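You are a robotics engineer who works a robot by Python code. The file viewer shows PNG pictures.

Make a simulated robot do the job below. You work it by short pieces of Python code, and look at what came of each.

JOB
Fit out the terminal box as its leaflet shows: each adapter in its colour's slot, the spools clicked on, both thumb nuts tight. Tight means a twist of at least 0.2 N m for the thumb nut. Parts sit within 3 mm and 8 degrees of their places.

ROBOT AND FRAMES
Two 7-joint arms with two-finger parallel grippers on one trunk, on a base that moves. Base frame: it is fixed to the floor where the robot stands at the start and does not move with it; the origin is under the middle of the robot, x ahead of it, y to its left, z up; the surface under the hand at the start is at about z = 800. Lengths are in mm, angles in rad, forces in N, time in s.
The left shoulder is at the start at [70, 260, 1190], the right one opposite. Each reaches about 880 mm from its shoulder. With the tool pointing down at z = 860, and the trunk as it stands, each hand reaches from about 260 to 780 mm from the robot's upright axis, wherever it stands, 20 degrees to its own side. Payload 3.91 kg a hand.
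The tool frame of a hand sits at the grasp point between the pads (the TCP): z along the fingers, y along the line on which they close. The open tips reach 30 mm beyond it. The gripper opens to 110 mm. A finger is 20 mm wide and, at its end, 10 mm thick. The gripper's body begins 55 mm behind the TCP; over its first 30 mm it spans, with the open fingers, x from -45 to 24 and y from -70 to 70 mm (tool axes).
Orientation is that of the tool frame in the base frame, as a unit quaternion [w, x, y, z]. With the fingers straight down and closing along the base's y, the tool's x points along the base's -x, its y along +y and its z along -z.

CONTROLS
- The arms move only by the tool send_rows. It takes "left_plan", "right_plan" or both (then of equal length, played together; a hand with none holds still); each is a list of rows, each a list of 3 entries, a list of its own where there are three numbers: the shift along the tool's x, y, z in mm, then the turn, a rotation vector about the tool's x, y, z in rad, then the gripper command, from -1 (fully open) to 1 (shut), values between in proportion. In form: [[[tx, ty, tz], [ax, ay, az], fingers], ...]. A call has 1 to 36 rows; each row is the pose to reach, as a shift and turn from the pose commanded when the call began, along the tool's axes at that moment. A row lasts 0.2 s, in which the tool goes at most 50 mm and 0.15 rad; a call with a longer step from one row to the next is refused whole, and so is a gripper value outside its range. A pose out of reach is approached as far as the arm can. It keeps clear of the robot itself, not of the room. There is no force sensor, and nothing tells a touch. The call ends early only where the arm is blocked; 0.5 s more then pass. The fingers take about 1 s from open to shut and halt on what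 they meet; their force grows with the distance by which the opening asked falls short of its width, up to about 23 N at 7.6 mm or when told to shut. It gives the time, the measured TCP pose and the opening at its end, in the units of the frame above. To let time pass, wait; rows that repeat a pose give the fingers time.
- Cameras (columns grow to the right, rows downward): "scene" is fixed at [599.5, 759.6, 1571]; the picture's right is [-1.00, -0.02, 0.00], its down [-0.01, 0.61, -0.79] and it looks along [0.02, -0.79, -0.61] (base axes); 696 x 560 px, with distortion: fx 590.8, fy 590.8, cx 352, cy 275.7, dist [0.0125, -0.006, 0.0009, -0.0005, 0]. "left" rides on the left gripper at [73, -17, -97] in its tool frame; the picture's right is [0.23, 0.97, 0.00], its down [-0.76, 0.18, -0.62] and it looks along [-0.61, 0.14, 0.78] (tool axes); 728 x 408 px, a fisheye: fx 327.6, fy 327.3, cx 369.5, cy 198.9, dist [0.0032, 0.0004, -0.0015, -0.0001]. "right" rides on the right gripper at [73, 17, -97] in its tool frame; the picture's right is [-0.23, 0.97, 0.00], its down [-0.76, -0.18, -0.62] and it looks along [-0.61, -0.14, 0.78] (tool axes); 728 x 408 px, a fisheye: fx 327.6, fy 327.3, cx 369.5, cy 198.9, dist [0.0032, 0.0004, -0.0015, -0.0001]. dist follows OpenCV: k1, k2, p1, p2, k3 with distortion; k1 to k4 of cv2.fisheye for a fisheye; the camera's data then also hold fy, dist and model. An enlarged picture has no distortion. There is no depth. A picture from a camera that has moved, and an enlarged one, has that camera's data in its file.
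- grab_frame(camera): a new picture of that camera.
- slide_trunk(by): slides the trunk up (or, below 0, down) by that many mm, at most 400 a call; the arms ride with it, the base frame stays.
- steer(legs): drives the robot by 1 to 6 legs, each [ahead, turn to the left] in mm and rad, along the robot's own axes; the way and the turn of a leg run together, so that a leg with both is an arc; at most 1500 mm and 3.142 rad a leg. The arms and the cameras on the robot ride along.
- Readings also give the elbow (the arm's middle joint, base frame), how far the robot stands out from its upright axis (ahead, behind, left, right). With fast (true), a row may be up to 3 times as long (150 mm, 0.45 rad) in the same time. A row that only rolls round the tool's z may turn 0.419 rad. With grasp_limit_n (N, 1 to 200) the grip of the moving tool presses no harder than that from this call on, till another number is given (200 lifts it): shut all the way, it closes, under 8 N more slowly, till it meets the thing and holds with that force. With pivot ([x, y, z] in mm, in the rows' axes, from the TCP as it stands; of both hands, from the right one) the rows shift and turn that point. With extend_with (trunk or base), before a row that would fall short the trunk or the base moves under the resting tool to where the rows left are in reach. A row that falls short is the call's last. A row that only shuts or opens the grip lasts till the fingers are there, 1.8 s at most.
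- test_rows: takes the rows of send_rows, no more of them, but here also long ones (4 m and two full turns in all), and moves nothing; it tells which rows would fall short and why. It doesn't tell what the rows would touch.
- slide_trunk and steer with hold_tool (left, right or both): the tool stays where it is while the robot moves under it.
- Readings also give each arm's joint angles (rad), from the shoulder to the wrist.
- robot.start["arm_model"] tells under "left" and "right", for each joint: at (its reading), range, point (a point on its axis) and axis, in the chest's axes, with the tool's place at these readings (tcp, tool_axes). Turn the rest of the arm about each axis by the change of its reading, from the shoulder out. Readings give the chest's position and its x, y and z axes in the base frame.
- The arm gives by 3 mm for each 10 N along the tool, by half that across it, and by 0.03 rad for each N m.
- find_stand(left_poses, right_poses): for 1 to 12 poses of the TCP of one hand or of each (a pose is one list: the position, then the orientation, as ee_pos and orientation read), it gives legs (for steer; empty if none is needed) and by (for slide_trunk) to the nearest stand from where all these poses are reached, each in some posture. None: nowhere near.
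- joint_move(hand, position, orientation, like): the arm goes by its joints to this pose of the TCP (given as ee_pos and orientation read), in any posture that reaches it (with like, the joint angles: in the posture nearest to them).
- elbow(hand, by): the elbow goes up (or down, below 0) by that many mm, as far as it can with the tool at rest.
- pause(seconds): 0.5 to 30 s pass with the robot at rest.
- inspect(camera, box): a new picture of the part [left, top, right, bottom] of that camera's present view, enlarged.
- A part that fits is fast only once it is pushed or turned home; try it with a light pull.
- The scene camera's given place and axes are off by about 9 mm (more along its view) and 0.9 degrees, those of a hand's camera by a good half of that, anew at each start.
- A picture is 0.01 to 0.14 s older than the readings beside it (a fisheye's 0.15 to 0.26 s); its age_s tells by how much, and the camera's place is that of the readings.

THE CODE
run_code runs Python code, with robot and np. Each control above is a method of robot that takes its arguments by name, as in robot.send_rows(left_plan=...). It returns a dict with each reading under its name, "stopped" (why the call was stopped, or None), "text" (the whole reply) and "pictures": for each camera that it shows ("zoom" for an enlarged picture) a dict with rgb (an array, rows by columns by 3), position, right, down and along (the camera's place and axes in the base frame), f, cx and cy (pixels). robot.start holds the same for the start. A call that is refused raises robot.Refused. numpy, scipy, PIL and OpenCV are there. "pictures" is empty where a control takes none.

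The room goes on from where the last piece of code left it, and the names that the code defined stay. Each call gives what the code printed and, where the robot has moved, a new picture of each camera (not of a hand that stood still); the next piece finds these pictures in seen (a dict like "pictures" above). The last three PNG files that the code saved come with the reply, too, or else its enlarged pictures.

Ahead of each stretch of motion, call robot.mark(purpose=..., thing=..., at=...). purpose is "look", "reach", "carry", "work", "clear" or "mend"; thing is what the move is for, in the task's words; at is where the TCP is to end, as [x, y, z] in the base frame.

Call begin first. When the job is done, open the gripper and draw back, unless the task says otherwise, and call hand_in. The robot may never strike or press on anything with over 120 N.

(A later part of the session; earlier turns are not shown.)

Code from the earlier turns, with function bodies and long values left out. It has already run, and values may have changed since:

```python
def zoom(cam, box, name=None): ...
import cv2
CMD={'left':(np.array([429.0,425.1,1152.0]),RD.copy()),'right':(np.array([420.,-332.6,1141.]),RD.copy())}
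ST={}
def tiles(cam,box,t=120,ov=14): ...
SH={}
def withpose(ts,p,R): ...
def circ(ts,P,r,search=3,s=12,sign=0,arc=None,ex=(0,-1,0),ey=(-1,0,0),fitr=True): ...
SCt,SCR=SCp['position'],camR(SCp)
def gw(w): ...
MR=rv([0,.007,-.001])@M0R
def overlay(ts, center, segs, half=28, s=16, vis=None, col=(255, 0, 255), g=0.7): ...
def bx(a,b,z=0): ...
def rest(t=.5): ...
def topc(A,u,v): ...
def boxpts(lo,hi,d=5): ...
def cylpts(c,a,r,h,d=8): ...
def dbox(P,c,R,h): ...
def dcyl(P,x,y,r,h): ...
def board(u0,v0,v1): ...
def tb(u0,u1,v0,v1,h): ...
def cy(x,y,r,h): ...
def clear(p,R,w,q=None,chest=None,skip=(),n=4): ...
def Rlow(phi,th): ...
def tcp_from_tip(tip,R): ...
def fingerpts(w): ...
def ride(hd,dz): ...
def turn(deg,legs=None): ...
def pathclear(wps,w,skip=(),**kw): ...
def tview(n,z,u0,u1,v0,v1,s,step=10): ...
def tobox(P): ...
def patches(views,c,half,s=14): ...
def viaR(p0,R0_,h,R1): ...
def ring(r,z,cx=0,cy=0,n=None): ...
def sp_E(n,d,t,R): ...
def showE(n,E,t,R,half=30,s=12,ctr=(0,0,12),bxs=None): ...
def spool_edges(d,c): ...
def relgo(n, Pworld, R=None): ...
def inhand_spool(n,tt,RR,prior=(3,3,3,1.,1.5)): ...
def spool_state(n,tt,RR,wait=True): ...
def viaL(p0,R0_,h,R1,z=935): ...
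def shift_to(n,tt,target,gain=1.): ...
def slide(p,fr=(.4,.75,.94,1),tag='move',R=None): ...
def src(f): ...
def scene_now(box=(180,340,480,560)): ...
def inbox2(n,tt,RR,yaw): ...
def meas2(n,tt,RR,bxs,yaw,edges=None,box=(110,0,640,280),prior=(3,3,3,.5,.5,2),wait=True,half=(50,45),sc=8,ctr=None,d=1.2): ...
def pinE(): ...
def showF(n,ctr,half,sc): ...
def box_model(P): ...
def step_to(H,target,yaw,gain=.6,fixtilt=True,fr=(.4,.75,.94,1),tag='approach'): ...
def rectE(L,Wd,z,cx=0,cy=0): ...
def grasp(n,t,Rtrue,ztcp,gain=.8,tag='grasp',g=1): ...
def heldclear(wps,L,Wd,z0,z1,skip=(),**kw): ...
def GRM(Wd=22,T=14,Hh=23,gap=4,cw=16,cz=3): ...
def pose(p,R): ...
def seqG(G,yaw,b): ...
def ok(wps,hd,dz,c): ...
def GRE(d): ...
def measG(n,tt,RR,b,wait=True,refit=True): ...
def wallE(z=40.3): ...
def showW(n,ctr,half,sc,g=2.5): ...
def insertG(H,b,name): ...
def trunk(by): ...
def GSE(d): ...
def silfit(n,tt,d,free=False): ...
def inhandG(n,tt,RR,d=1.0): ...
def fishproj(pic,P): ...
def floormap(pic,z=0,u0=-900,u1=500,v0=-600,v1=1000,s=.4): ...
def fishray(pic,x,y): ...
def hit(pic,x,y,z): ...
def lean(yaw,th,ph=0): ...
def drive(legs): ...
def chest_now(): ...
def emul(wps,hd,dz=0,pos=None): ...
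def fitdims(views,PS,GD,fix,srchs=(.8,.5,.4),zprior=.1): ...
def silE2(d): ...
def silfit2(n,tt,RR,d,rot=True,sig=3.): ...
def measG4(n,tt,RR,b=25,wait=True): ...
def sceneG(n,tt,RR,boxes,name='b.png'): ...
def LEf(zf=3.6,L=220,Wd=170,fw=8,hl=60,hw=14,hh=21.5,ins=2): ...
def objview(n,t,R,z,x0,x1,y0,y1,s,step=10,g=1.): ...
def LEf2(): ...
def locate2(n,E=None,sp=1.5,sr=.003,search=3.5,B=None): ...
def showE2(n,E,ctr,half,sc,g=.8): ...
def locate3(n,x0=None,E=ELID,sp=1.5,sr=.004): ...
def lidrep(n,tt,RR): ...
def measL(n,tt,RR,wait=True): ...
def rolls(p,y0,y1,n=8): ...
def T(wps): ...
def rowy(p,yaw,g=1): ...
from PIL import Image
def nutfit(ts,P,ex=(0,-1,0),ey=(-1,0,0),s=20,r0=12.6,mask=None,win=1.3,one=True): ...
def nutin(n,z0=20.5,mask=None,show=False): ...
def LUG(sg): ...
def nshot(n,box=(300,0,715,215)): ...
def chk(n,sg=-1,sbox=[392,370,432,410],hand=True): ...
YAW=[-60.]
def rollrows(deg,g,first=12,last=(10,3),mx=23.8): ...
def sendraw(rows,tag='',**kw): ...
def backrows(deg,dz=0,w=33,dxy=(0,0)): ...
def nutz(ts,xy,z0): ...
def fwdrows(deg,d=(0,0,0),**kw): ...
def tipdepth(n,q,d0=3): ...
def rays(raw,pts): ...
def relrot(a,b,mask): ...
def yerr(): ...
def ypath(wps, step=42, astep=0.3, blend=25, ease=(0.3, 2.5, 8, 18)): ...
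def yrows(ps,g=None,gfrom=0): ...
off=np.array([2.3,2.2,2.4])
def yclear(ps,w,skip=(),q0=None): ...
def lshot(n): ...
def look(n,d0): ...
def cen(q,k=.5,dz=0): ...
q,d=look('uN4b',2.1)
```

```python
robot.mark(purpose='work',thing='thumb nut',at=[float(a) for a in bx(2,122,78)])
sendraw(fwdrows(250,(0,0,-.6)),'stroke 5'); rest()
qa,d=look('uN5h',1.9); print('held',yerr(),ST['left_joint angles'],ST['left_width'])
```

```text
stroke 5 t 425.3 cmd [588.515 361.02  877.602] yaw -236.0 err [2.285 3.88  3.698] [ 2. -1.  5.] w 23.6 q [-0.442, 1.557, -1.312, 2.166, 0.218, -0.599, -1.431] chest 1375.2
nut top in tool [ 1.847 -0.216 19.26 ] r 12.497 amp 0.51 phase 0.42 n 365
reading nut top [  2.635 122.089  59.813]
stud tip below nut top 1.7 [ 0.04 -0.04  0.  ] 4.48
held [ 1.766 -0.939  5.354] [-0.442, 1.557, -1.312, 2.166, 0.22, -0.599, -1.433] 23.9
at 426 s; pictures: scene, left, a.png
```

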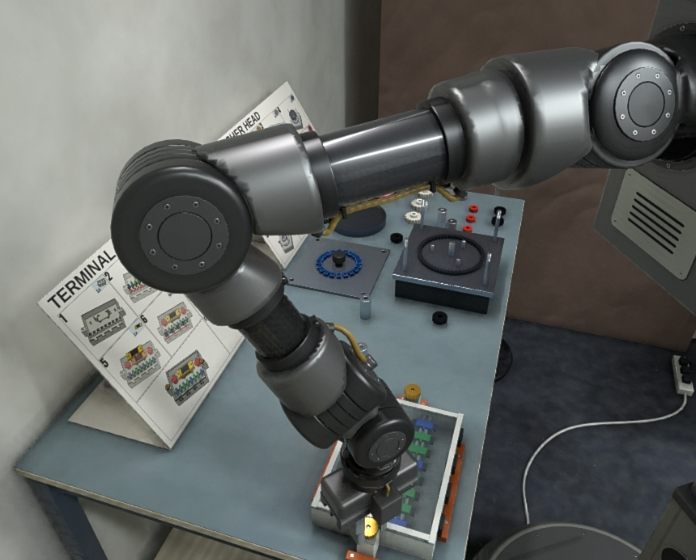

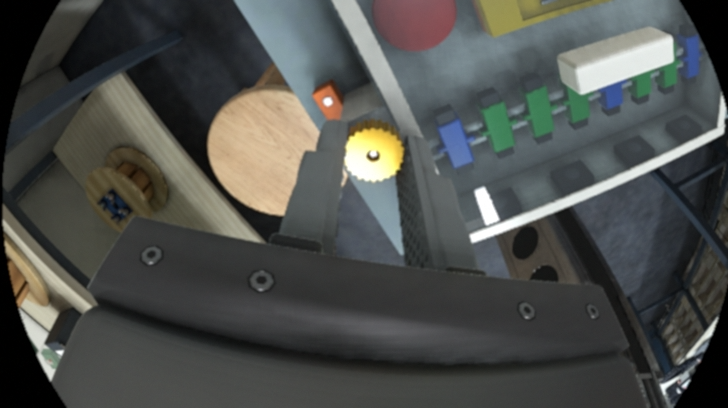

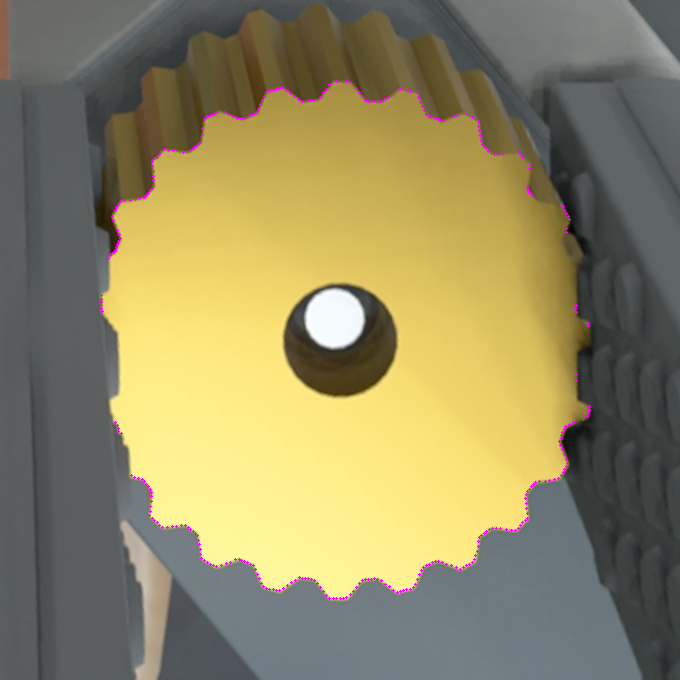

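```python
def scphase():
    ts=withpose([zoom('scene',[350,506,390,546])],SCt,SCR); r=circ(ts,bx(1.5,122.3,58.8),2.82,2.5,24,fitr=False)
    f=nutfit(ts,r['P'],win=1.3); print('scene: nut',tobox(f['P']),'r',round(f['r'],2),'amp',round(f['amp'],2),'phase',round(f['ph'],2),'n',f['n']); return f
f0=scphase()
robot.mark(purpose='work',thing='thumb nut',at=[float(a) for a in bx(2,122,78)])
sendraw([[[0.,0.,0.],[0.,0.,float(np.radians(x))],1.] for x in (7,17,27,34,37.5)],'snug'); rest()
qa,d=look('uN6h',1.8); print('held',yerr(),ST['left_joint angles'],ST['left_width'])
f1=scphase()
Image.fromarray(np.hstack([f0['vis'],f1['vis']])).save('b.png')
```

```text
scene: nut [  1.549 122.145  58.8  ] r 12.54 amp 0.51 phase -3.84 n 222
snug t 427.2 cmd [588.515 361.02  877.602] yaw -273.5 err [2.785 3.48  3.498] [ 6. -0.  7.] w 24.2 q [-0.442, 1.557, -1.309, 2.166, 0.213, -0.6, -2.084] chest 1375.2
nut top in tool [ 1.23  -0.175 19.295] r 12.498 amp 0.49 phase -6.95 n 354
reading nut top [  1.186 121.929  59.202]
stud tip below nut top 1.8 [-0.04 -0.04 -0.  ] 3.76
held [ 5.657 -0.173  5.899] [-0.442, 1.557, -1.309, 2.166, 0.215, -0.6, -2.084] 24.0
scene: nut [  1.324 122.365  58.8  ] r 12.32 amp 0.48 phase -3.8 n 175
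at 428 s; pictures: scene, left, a.png, b.png
```

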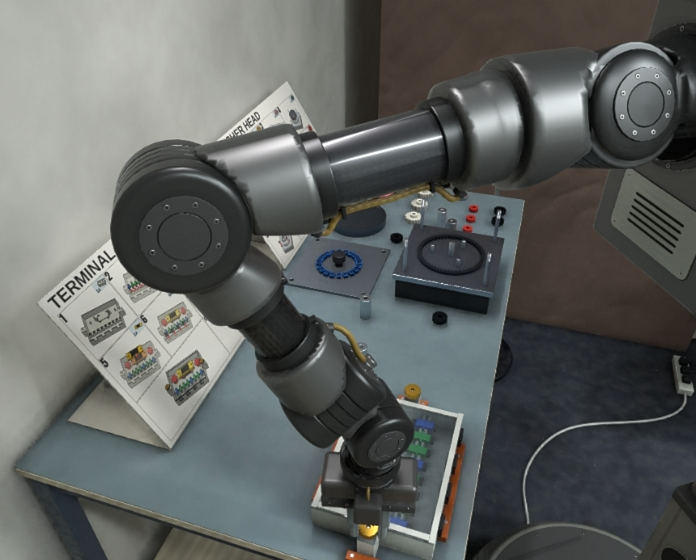

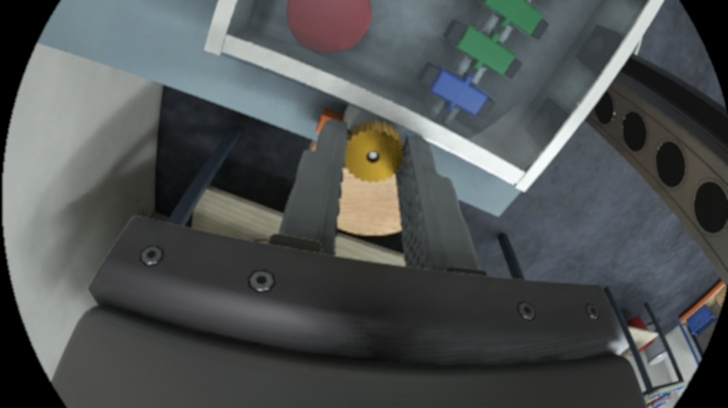

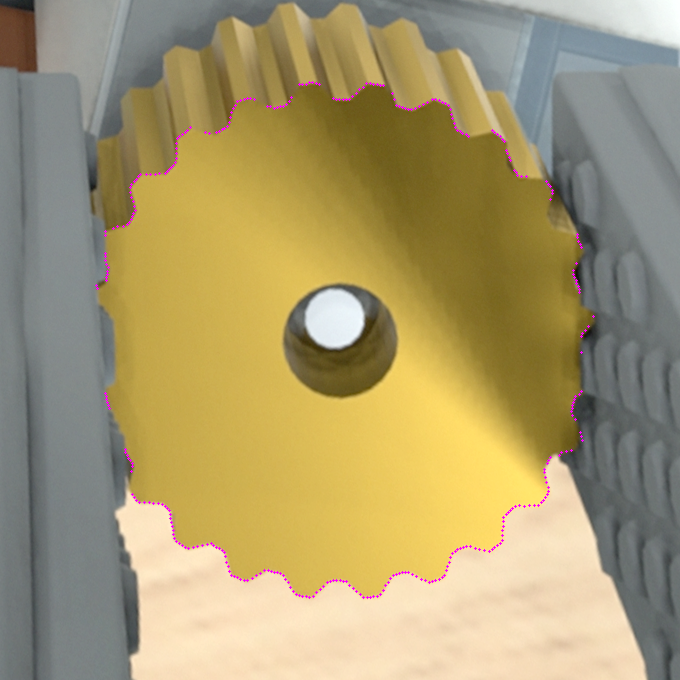

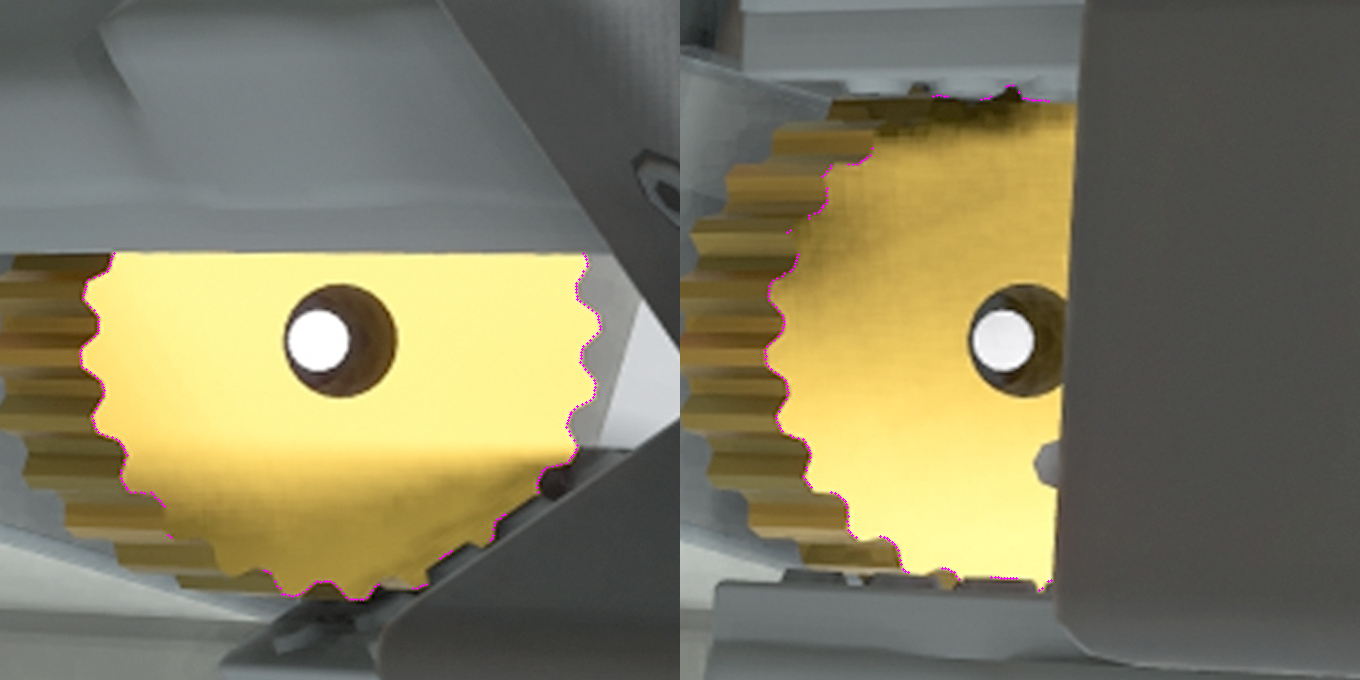

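```python
robot.mark(purpose='clear',thing='thumb nut',at=[float(a) for a in bx(2,122,78)])
sendraw([[[0.,0.,0.],[0.,0.,0.],gw(38)]],'open'); rest()
qb,d=look('uN6o',1.8); print('open',yerr(),ST['left_joint angles'])
f2=scphase()
mm=np.zeros((408,728),np.uint8); mm[20:230,30:270]=1; mm[20:260,480:700]=1
p,p2=relrot(SH['uN6h']['raw']['rgb'],SH['uN6o']['raw']['rgb'],mm)
A=rays(None,p); B=rays(None,p2); ok=np.linalg.norm(p2-p,axis=1)<6
from scipy.spatial.transform import Rotation as Rot
Rr,_=Rot.align_vectors(A[ok],B[ok]); print('camera turn (tool axes, mrad)',1e3*MR@Rr.as_rotvec(),ok.sum())
```

```text
open t 428.2 cmd [588.515 361.02  877.602] yaw -273.5 err [2.285 2.48  2.298] [4. 1. 7.] w 37.9 q [-0.442, 1.555, -1.309, 2.168, 0.215, -0.602, -2.086] chest 1375.1
nut top in tool [ 1.235 -1.171 19.034] r 12.497 amp 0.51 phase -7.07 n 383
reading nut top [  1.908 121.452  58.722]
stud tip below nut top 1.7 [ 0.   -0.04  0.  ] 3.71
open [7.109 1.197 7.351] [-0.442, 1.555, -1.309, 2.168, 0.215, -0.6, -2.086]
scene: nut [  1.114 122.164  58.8  ] r 12.53 amp 0.51 phase -3.87 n 258
camera turn (tool axes, mrad) [-4.665 -0.196  0.673] 56
at 429 s; pictures: scene, left, a.png
```

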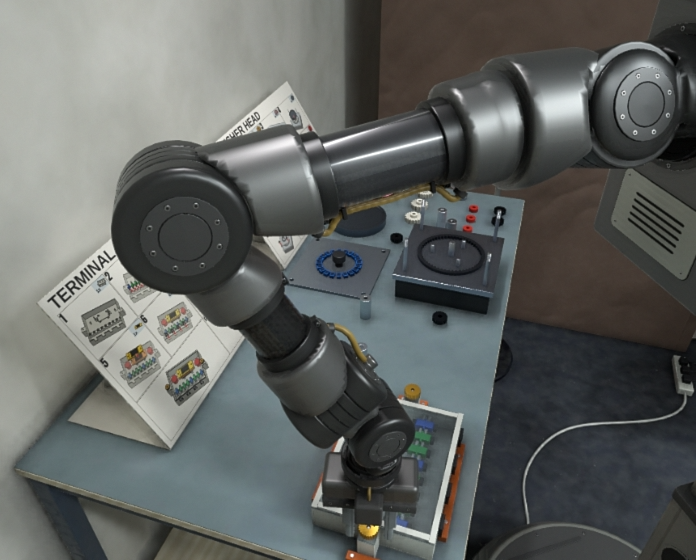

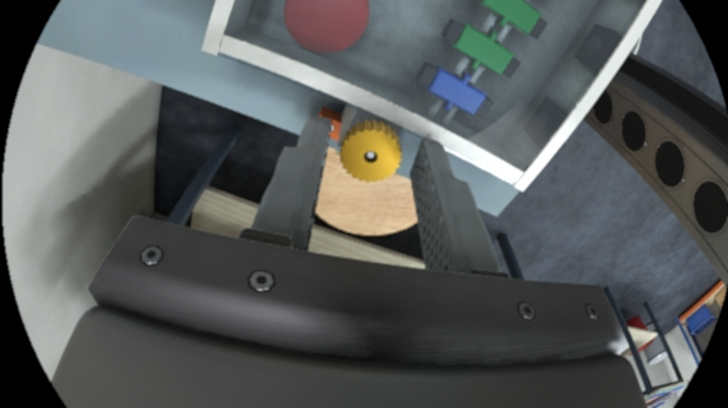

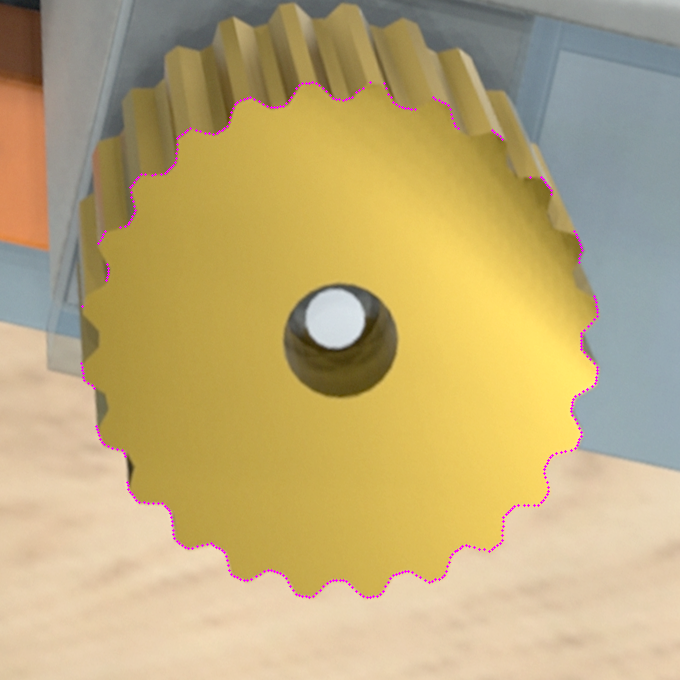

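```python
p0=CMD['left'][0]; y0=YAW[0]
end=np.array([505.,385.,1035.])
wps=[(p0+[0,0,70],y0),(end,y0+20)]
ps=ypath(wps,astep=.14); rows=yrows(ps,gw(70),1); print(len(rows),robot.test_rows(left_plan=rows)['text'])
yclear(ps[1:],70,('nut1','nut2','studL','lidbox','box'))
robot.mark(purpose='clear',thing='terminal box',at=[float(a) for a in end+off])
sendraw(rows,'draw back'); rest()
TSf=withpose(tiles('scene',(300,370,480,560),100),SCt,SCR)
Image.fromarray(overlay(TSf,bx(0,0,30),[],(125,140),5)).save('a.png')
```

```text
9 left hand would fall short: row 4, 5, 6, 7, 8, 9 (row 4: joint 4 at its end (1 is at the shoulder); short by 5.0 mm and 0.017 rad; the last pose is in reach with the trunk moved by -400.0 mm; with extend_with the robot looks for a place from which the rows are in reach)
8 rows; least clearances [('table', 102.2), ('studR', 210.7), ('sp1', 284.1), ('wall', 306.0), ('gear', 374.7)] end q [ 0.969  2.247 -2.546  2.493 -0.115 -0.481 -2.101]
Traceback (most recent call last):
  File "code242", line 7, in <module>
    sendraw(rows,'draw back'); rest()
    ~~~~~~~^^^^^^^^^^^^^^^^^^
  File "code211", line 8, in sendraw
    if 'short' in t: raise RuntimeError(t)
                     ^^^^^^^^^^^^^^^^^^^^^
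RuntimeError: left hand would fall short: row 4, 5, 6, 7, 8, 9 (row 4: joint 4 at its end (1 is at the shoulder); short by 5.0 mm and 0.017 rad; the last pose is in reach with the trunk moved by -400.0 mm; with extend_with the robot looks for a place from which the rows are in reach)
at 429 s; pictures: scene
```

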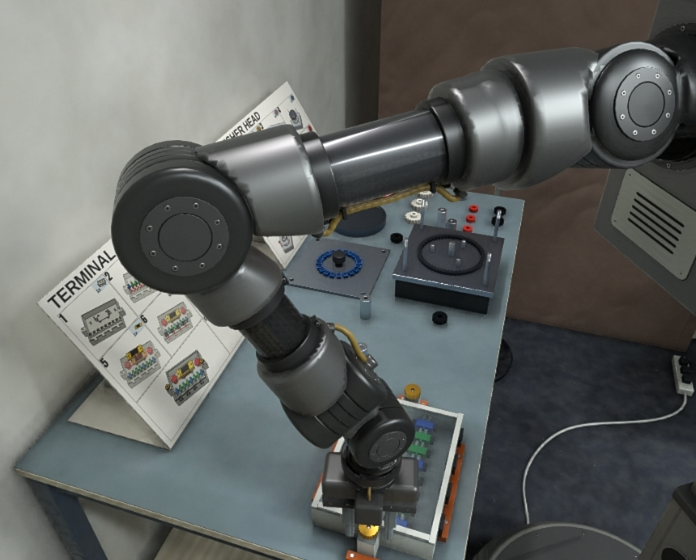

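```python
for end in ([640,420,1000],[620,460,1000],[660,380,1020],[600,480,990],[680,440,1020],[560,500,1000]):
    end=np.array(end,float); wps=[(p0+[0,0,55],y0),(end,y0)]
    ps=ypath(wps,astep=.14); rows=yrows(ps,gw(70),1); print(end,len(rows),robot.test_rows(left_plan=rows)['text'][:110])
    yclear(ps[1:],70,('nut1','nut2','studL','lidbox','box'))
Image.fromarray(seen['scene']['rgb'][400:,300:480]).save('a.png')
```

```text
[ 640.  420. 1000.] 8 every row is in reach
7 rows; least clearances [('table', 101.5), ('studR', 213.5), ('sp1', 287.0), ('wall', 298.1), ('leaf1', 327.3)] end q [-0.589  1.896 -1.61   2.256  0.656 -0.282 -2.19 ]
[ 620.  460. 1000.] 9 every row is in reach
8 rows; least clearances [('table', 97.6), ('studR', 210.0), ('sp1', 284.6), ('wall', 304.7), ('leaf1', 341.0)] end q [-0.657  1.804 -1.727  2.226  0.847 -0.264 -2.302]
[ 660.  380. 1020.] 8 every row is in reach
7 rows; least clearances [('table', 105.5), ('studR', 215.8), ('sp1', 287.6), ('wall', 296.9), ('leaf1', 308.8)] end q [-0.528  2.023 -1.512  2.299  0.493 -0.257 -2.071]
[600. 480. 990.] 9 every row is in reach
8 rows; least clearances [('table', 99.1), ('studR', 211.9), ('sp1', 286.8), ('wall', 308.0), ('leaf1', 375.0)] end q [-0.702  1.715 -1.754  2.205  0.937 -0.286 -2.371]
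[ 680.  440. 1020.] 9 every row is in reach
8 rows; least clearances [('table', 103.3), ('studR', 215.8), ('sp1', 288.7), ('wall', 297.1), ('leaf1', 314.9), ('foot1', 334.6)] end q [-0.59   1.957 -1.667  2.146  0.685 -0.125 -2.112]
[ 560.  500. 1000.] 9 every row is in reach
8 rows; least clearances [('table', 103.9), ('studR', 217.1), ('sp1', 292.4), ('wall', 309.3), ('leaf1', 391.8)] end q [-0.782  1.609 -1.834  2.253  1.132 -0.3   -2.545]
at 429 s; pictures: scene, a.png
```

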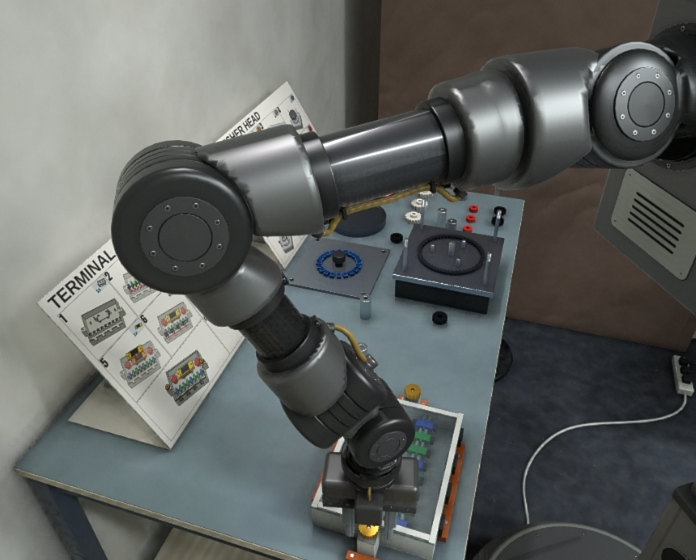

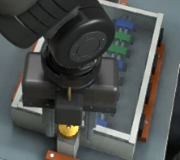

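```python
end=np.array([685,380,1020.]); wps=[(p0+[0,0,55],y0),(end,y0)]
ps=ypath(wps,astep=.14); rows=yrows(ps,gw(70),1); yclear(ps[1:],70,('nut1','nut2','studL','lidbox','box'))
robot.mark(purpose='clear',thing='terminal box',at=[float(a) for a in end+off])
sendraw(rows,'draw back'); rest()
TSf=withpose(tiles('scene',(300,370,480,560),100),SCt,SCR)
Image.fromarray(overlay(TSf,bx(0,0,30),[],(125,140),5)).save('a.png')
lf=tiles('scene',(195,255,285,345),100); Image.fromarray(lf[0]['rgb']).save('lf.png')
```

```text
8 rows; least clearances [('table', 99.8), ('studR', 210.6), ('sp1', 283.5), ('leaf1', 291.6), ('foot1', 296.8), ('wall', 298.2)] end q [-0.515  2.043 -1.487  2.228  0.448 -0.185 -2.009]
draw back t 430.9 cmd [ 685.  380. 1020.] yaw -273.5 err [1.2 2.2 3.3] [4. 1. 7.] w 70.0 q [-0.497, 2.044, -1.499, 2.232, 0.436, -0.185, -2.007] chest 1375.2
at 431 s; pictures: scene, left, a.png, lf.png
```

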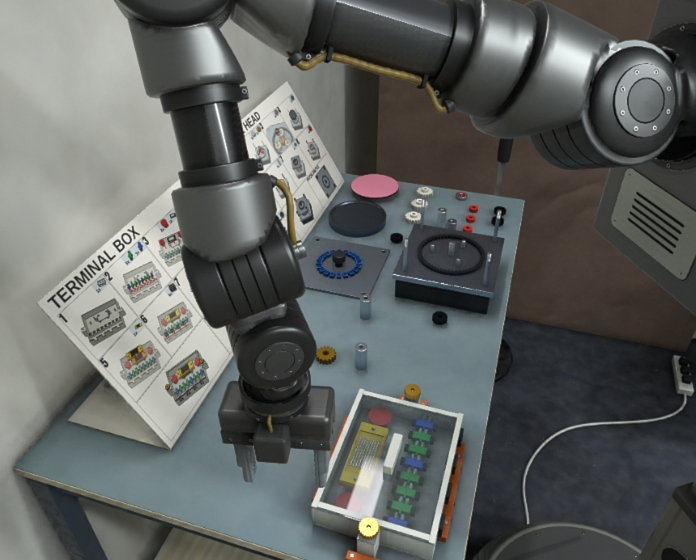

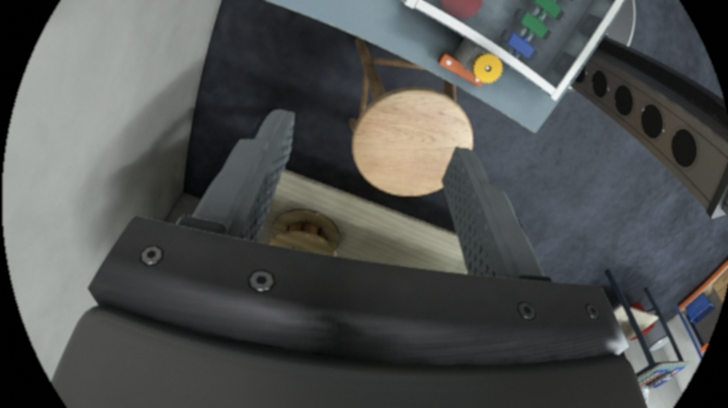

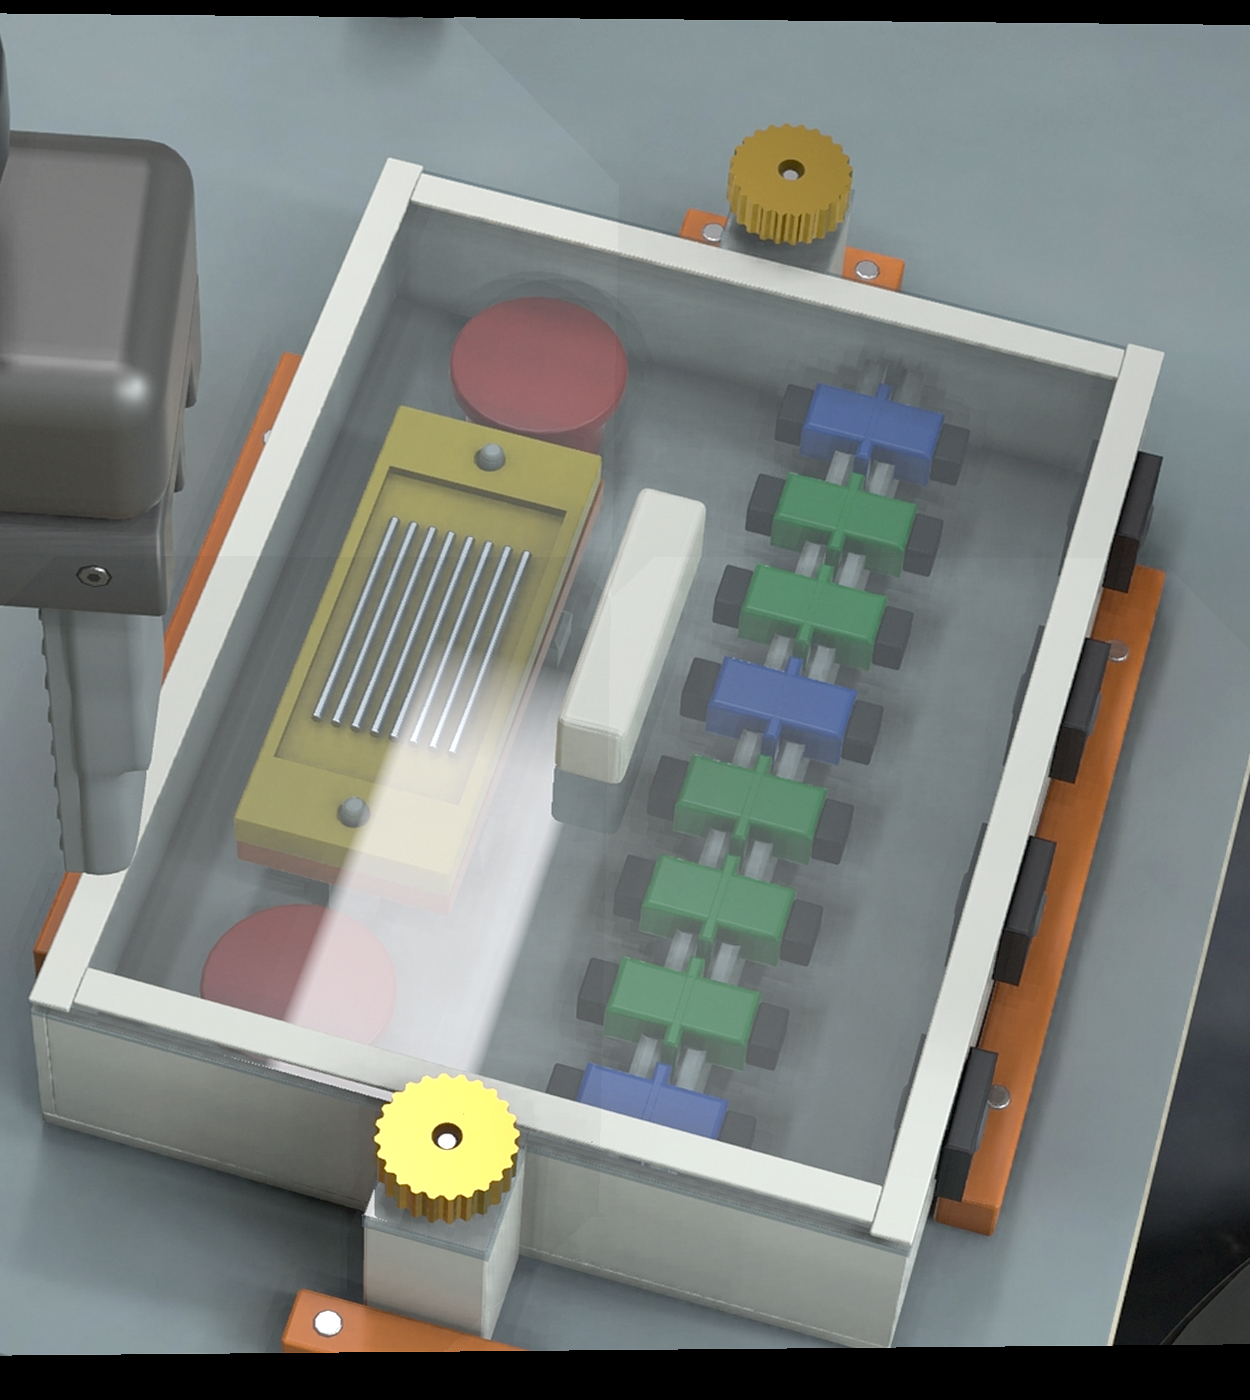

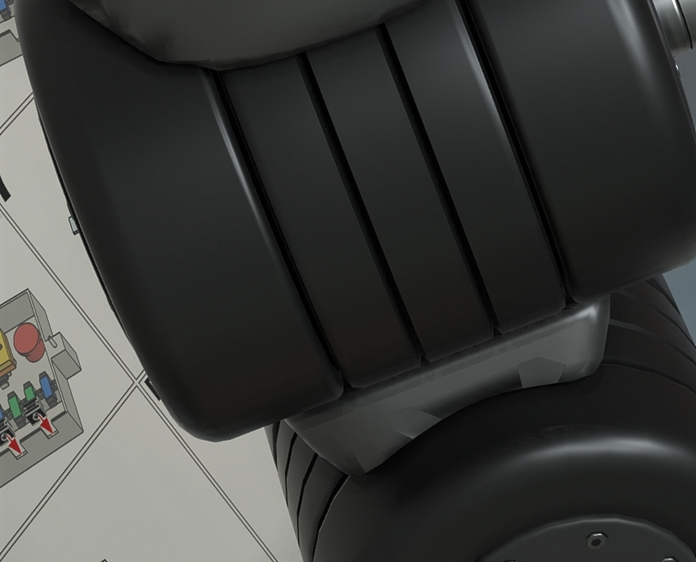

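```python
a0=robot.start['pictures']['scene']['rgb']; a1=robot.grab_frame(camera='scene')['pictures']['scene']['rgb']
Image.fromarray(np.hstack([cv2.resize(x[160:560,200:560],(720,800),interpolation=cv2.INTER_CUBIC) for x in (a0,a1)])).save('a.png')
for sg,bb in ((-1,[392,372,432,412]),(1,[350,506,390,546])):
    ts=withpose([zoom('scene',bb)],SCt,SCR); r=circ(ts,bx(1,122*sg,58.8),2.82,2.5,24,fitr=False); f=nutfit(ts,r['P'])
    r2=circ(ts,f['P']-[0,0,1.8],1.45,.8,30,fitr=False)
    print(sg,'nut top centre',tobox(f['P']),'r',round(f['r'],2),'stud tip offset at 1.8 mm depth',r2['P']-f['P'])
```

```text
-1 nut top centre [  -1.064 -121.915   58.8  ] r 12.58 stud tip offset at 1.8 mm depth [ 0.01 -0.02 -1.8 ]
1 nut top centre [  1.118 122.166  58.8  ] r 12.53 stud tip offset at 1.8 mm depth [-0.03  0.05 -1.8 ]
at 431 s; pictures: a.png
```

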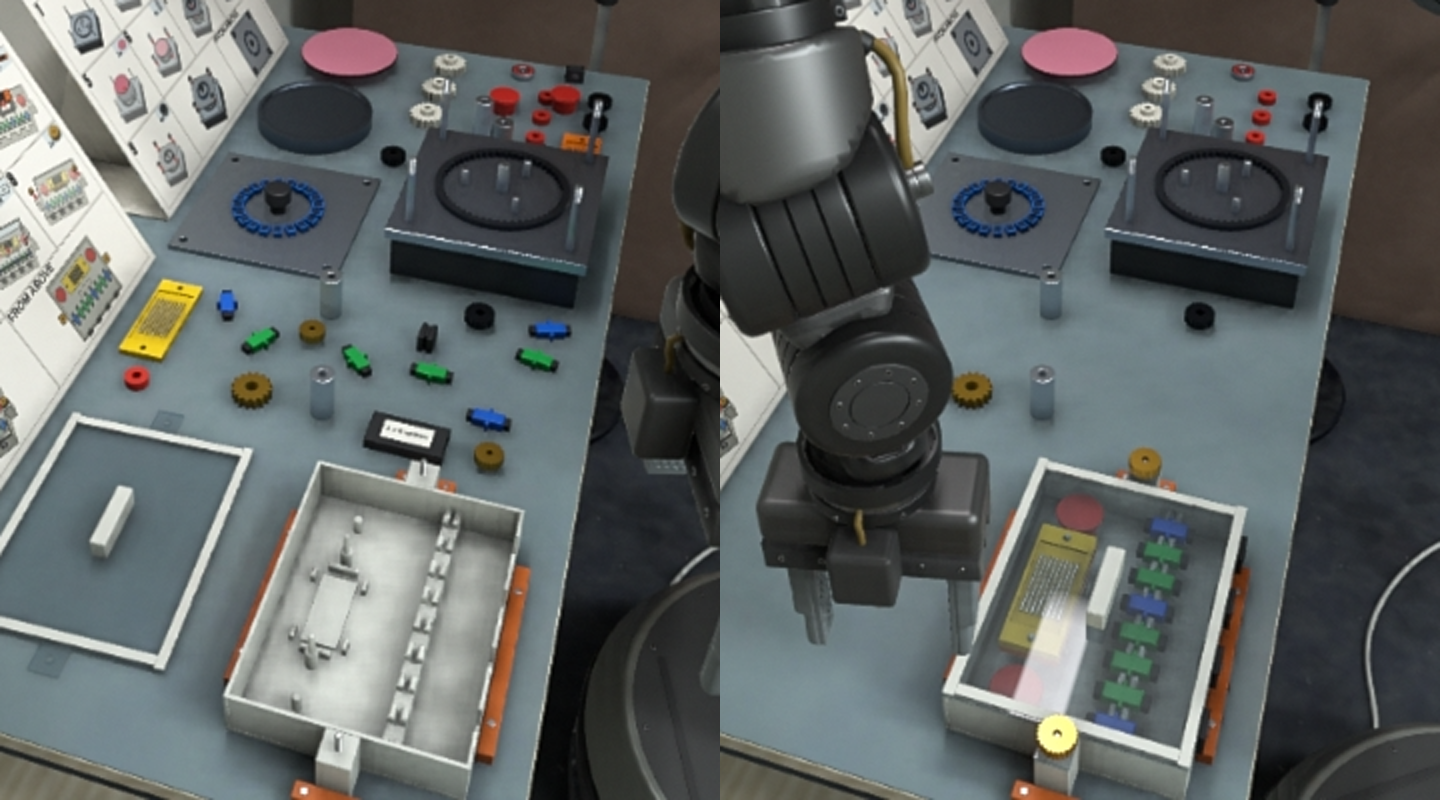

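Request:
hand_in()

```text
Handed in.
```

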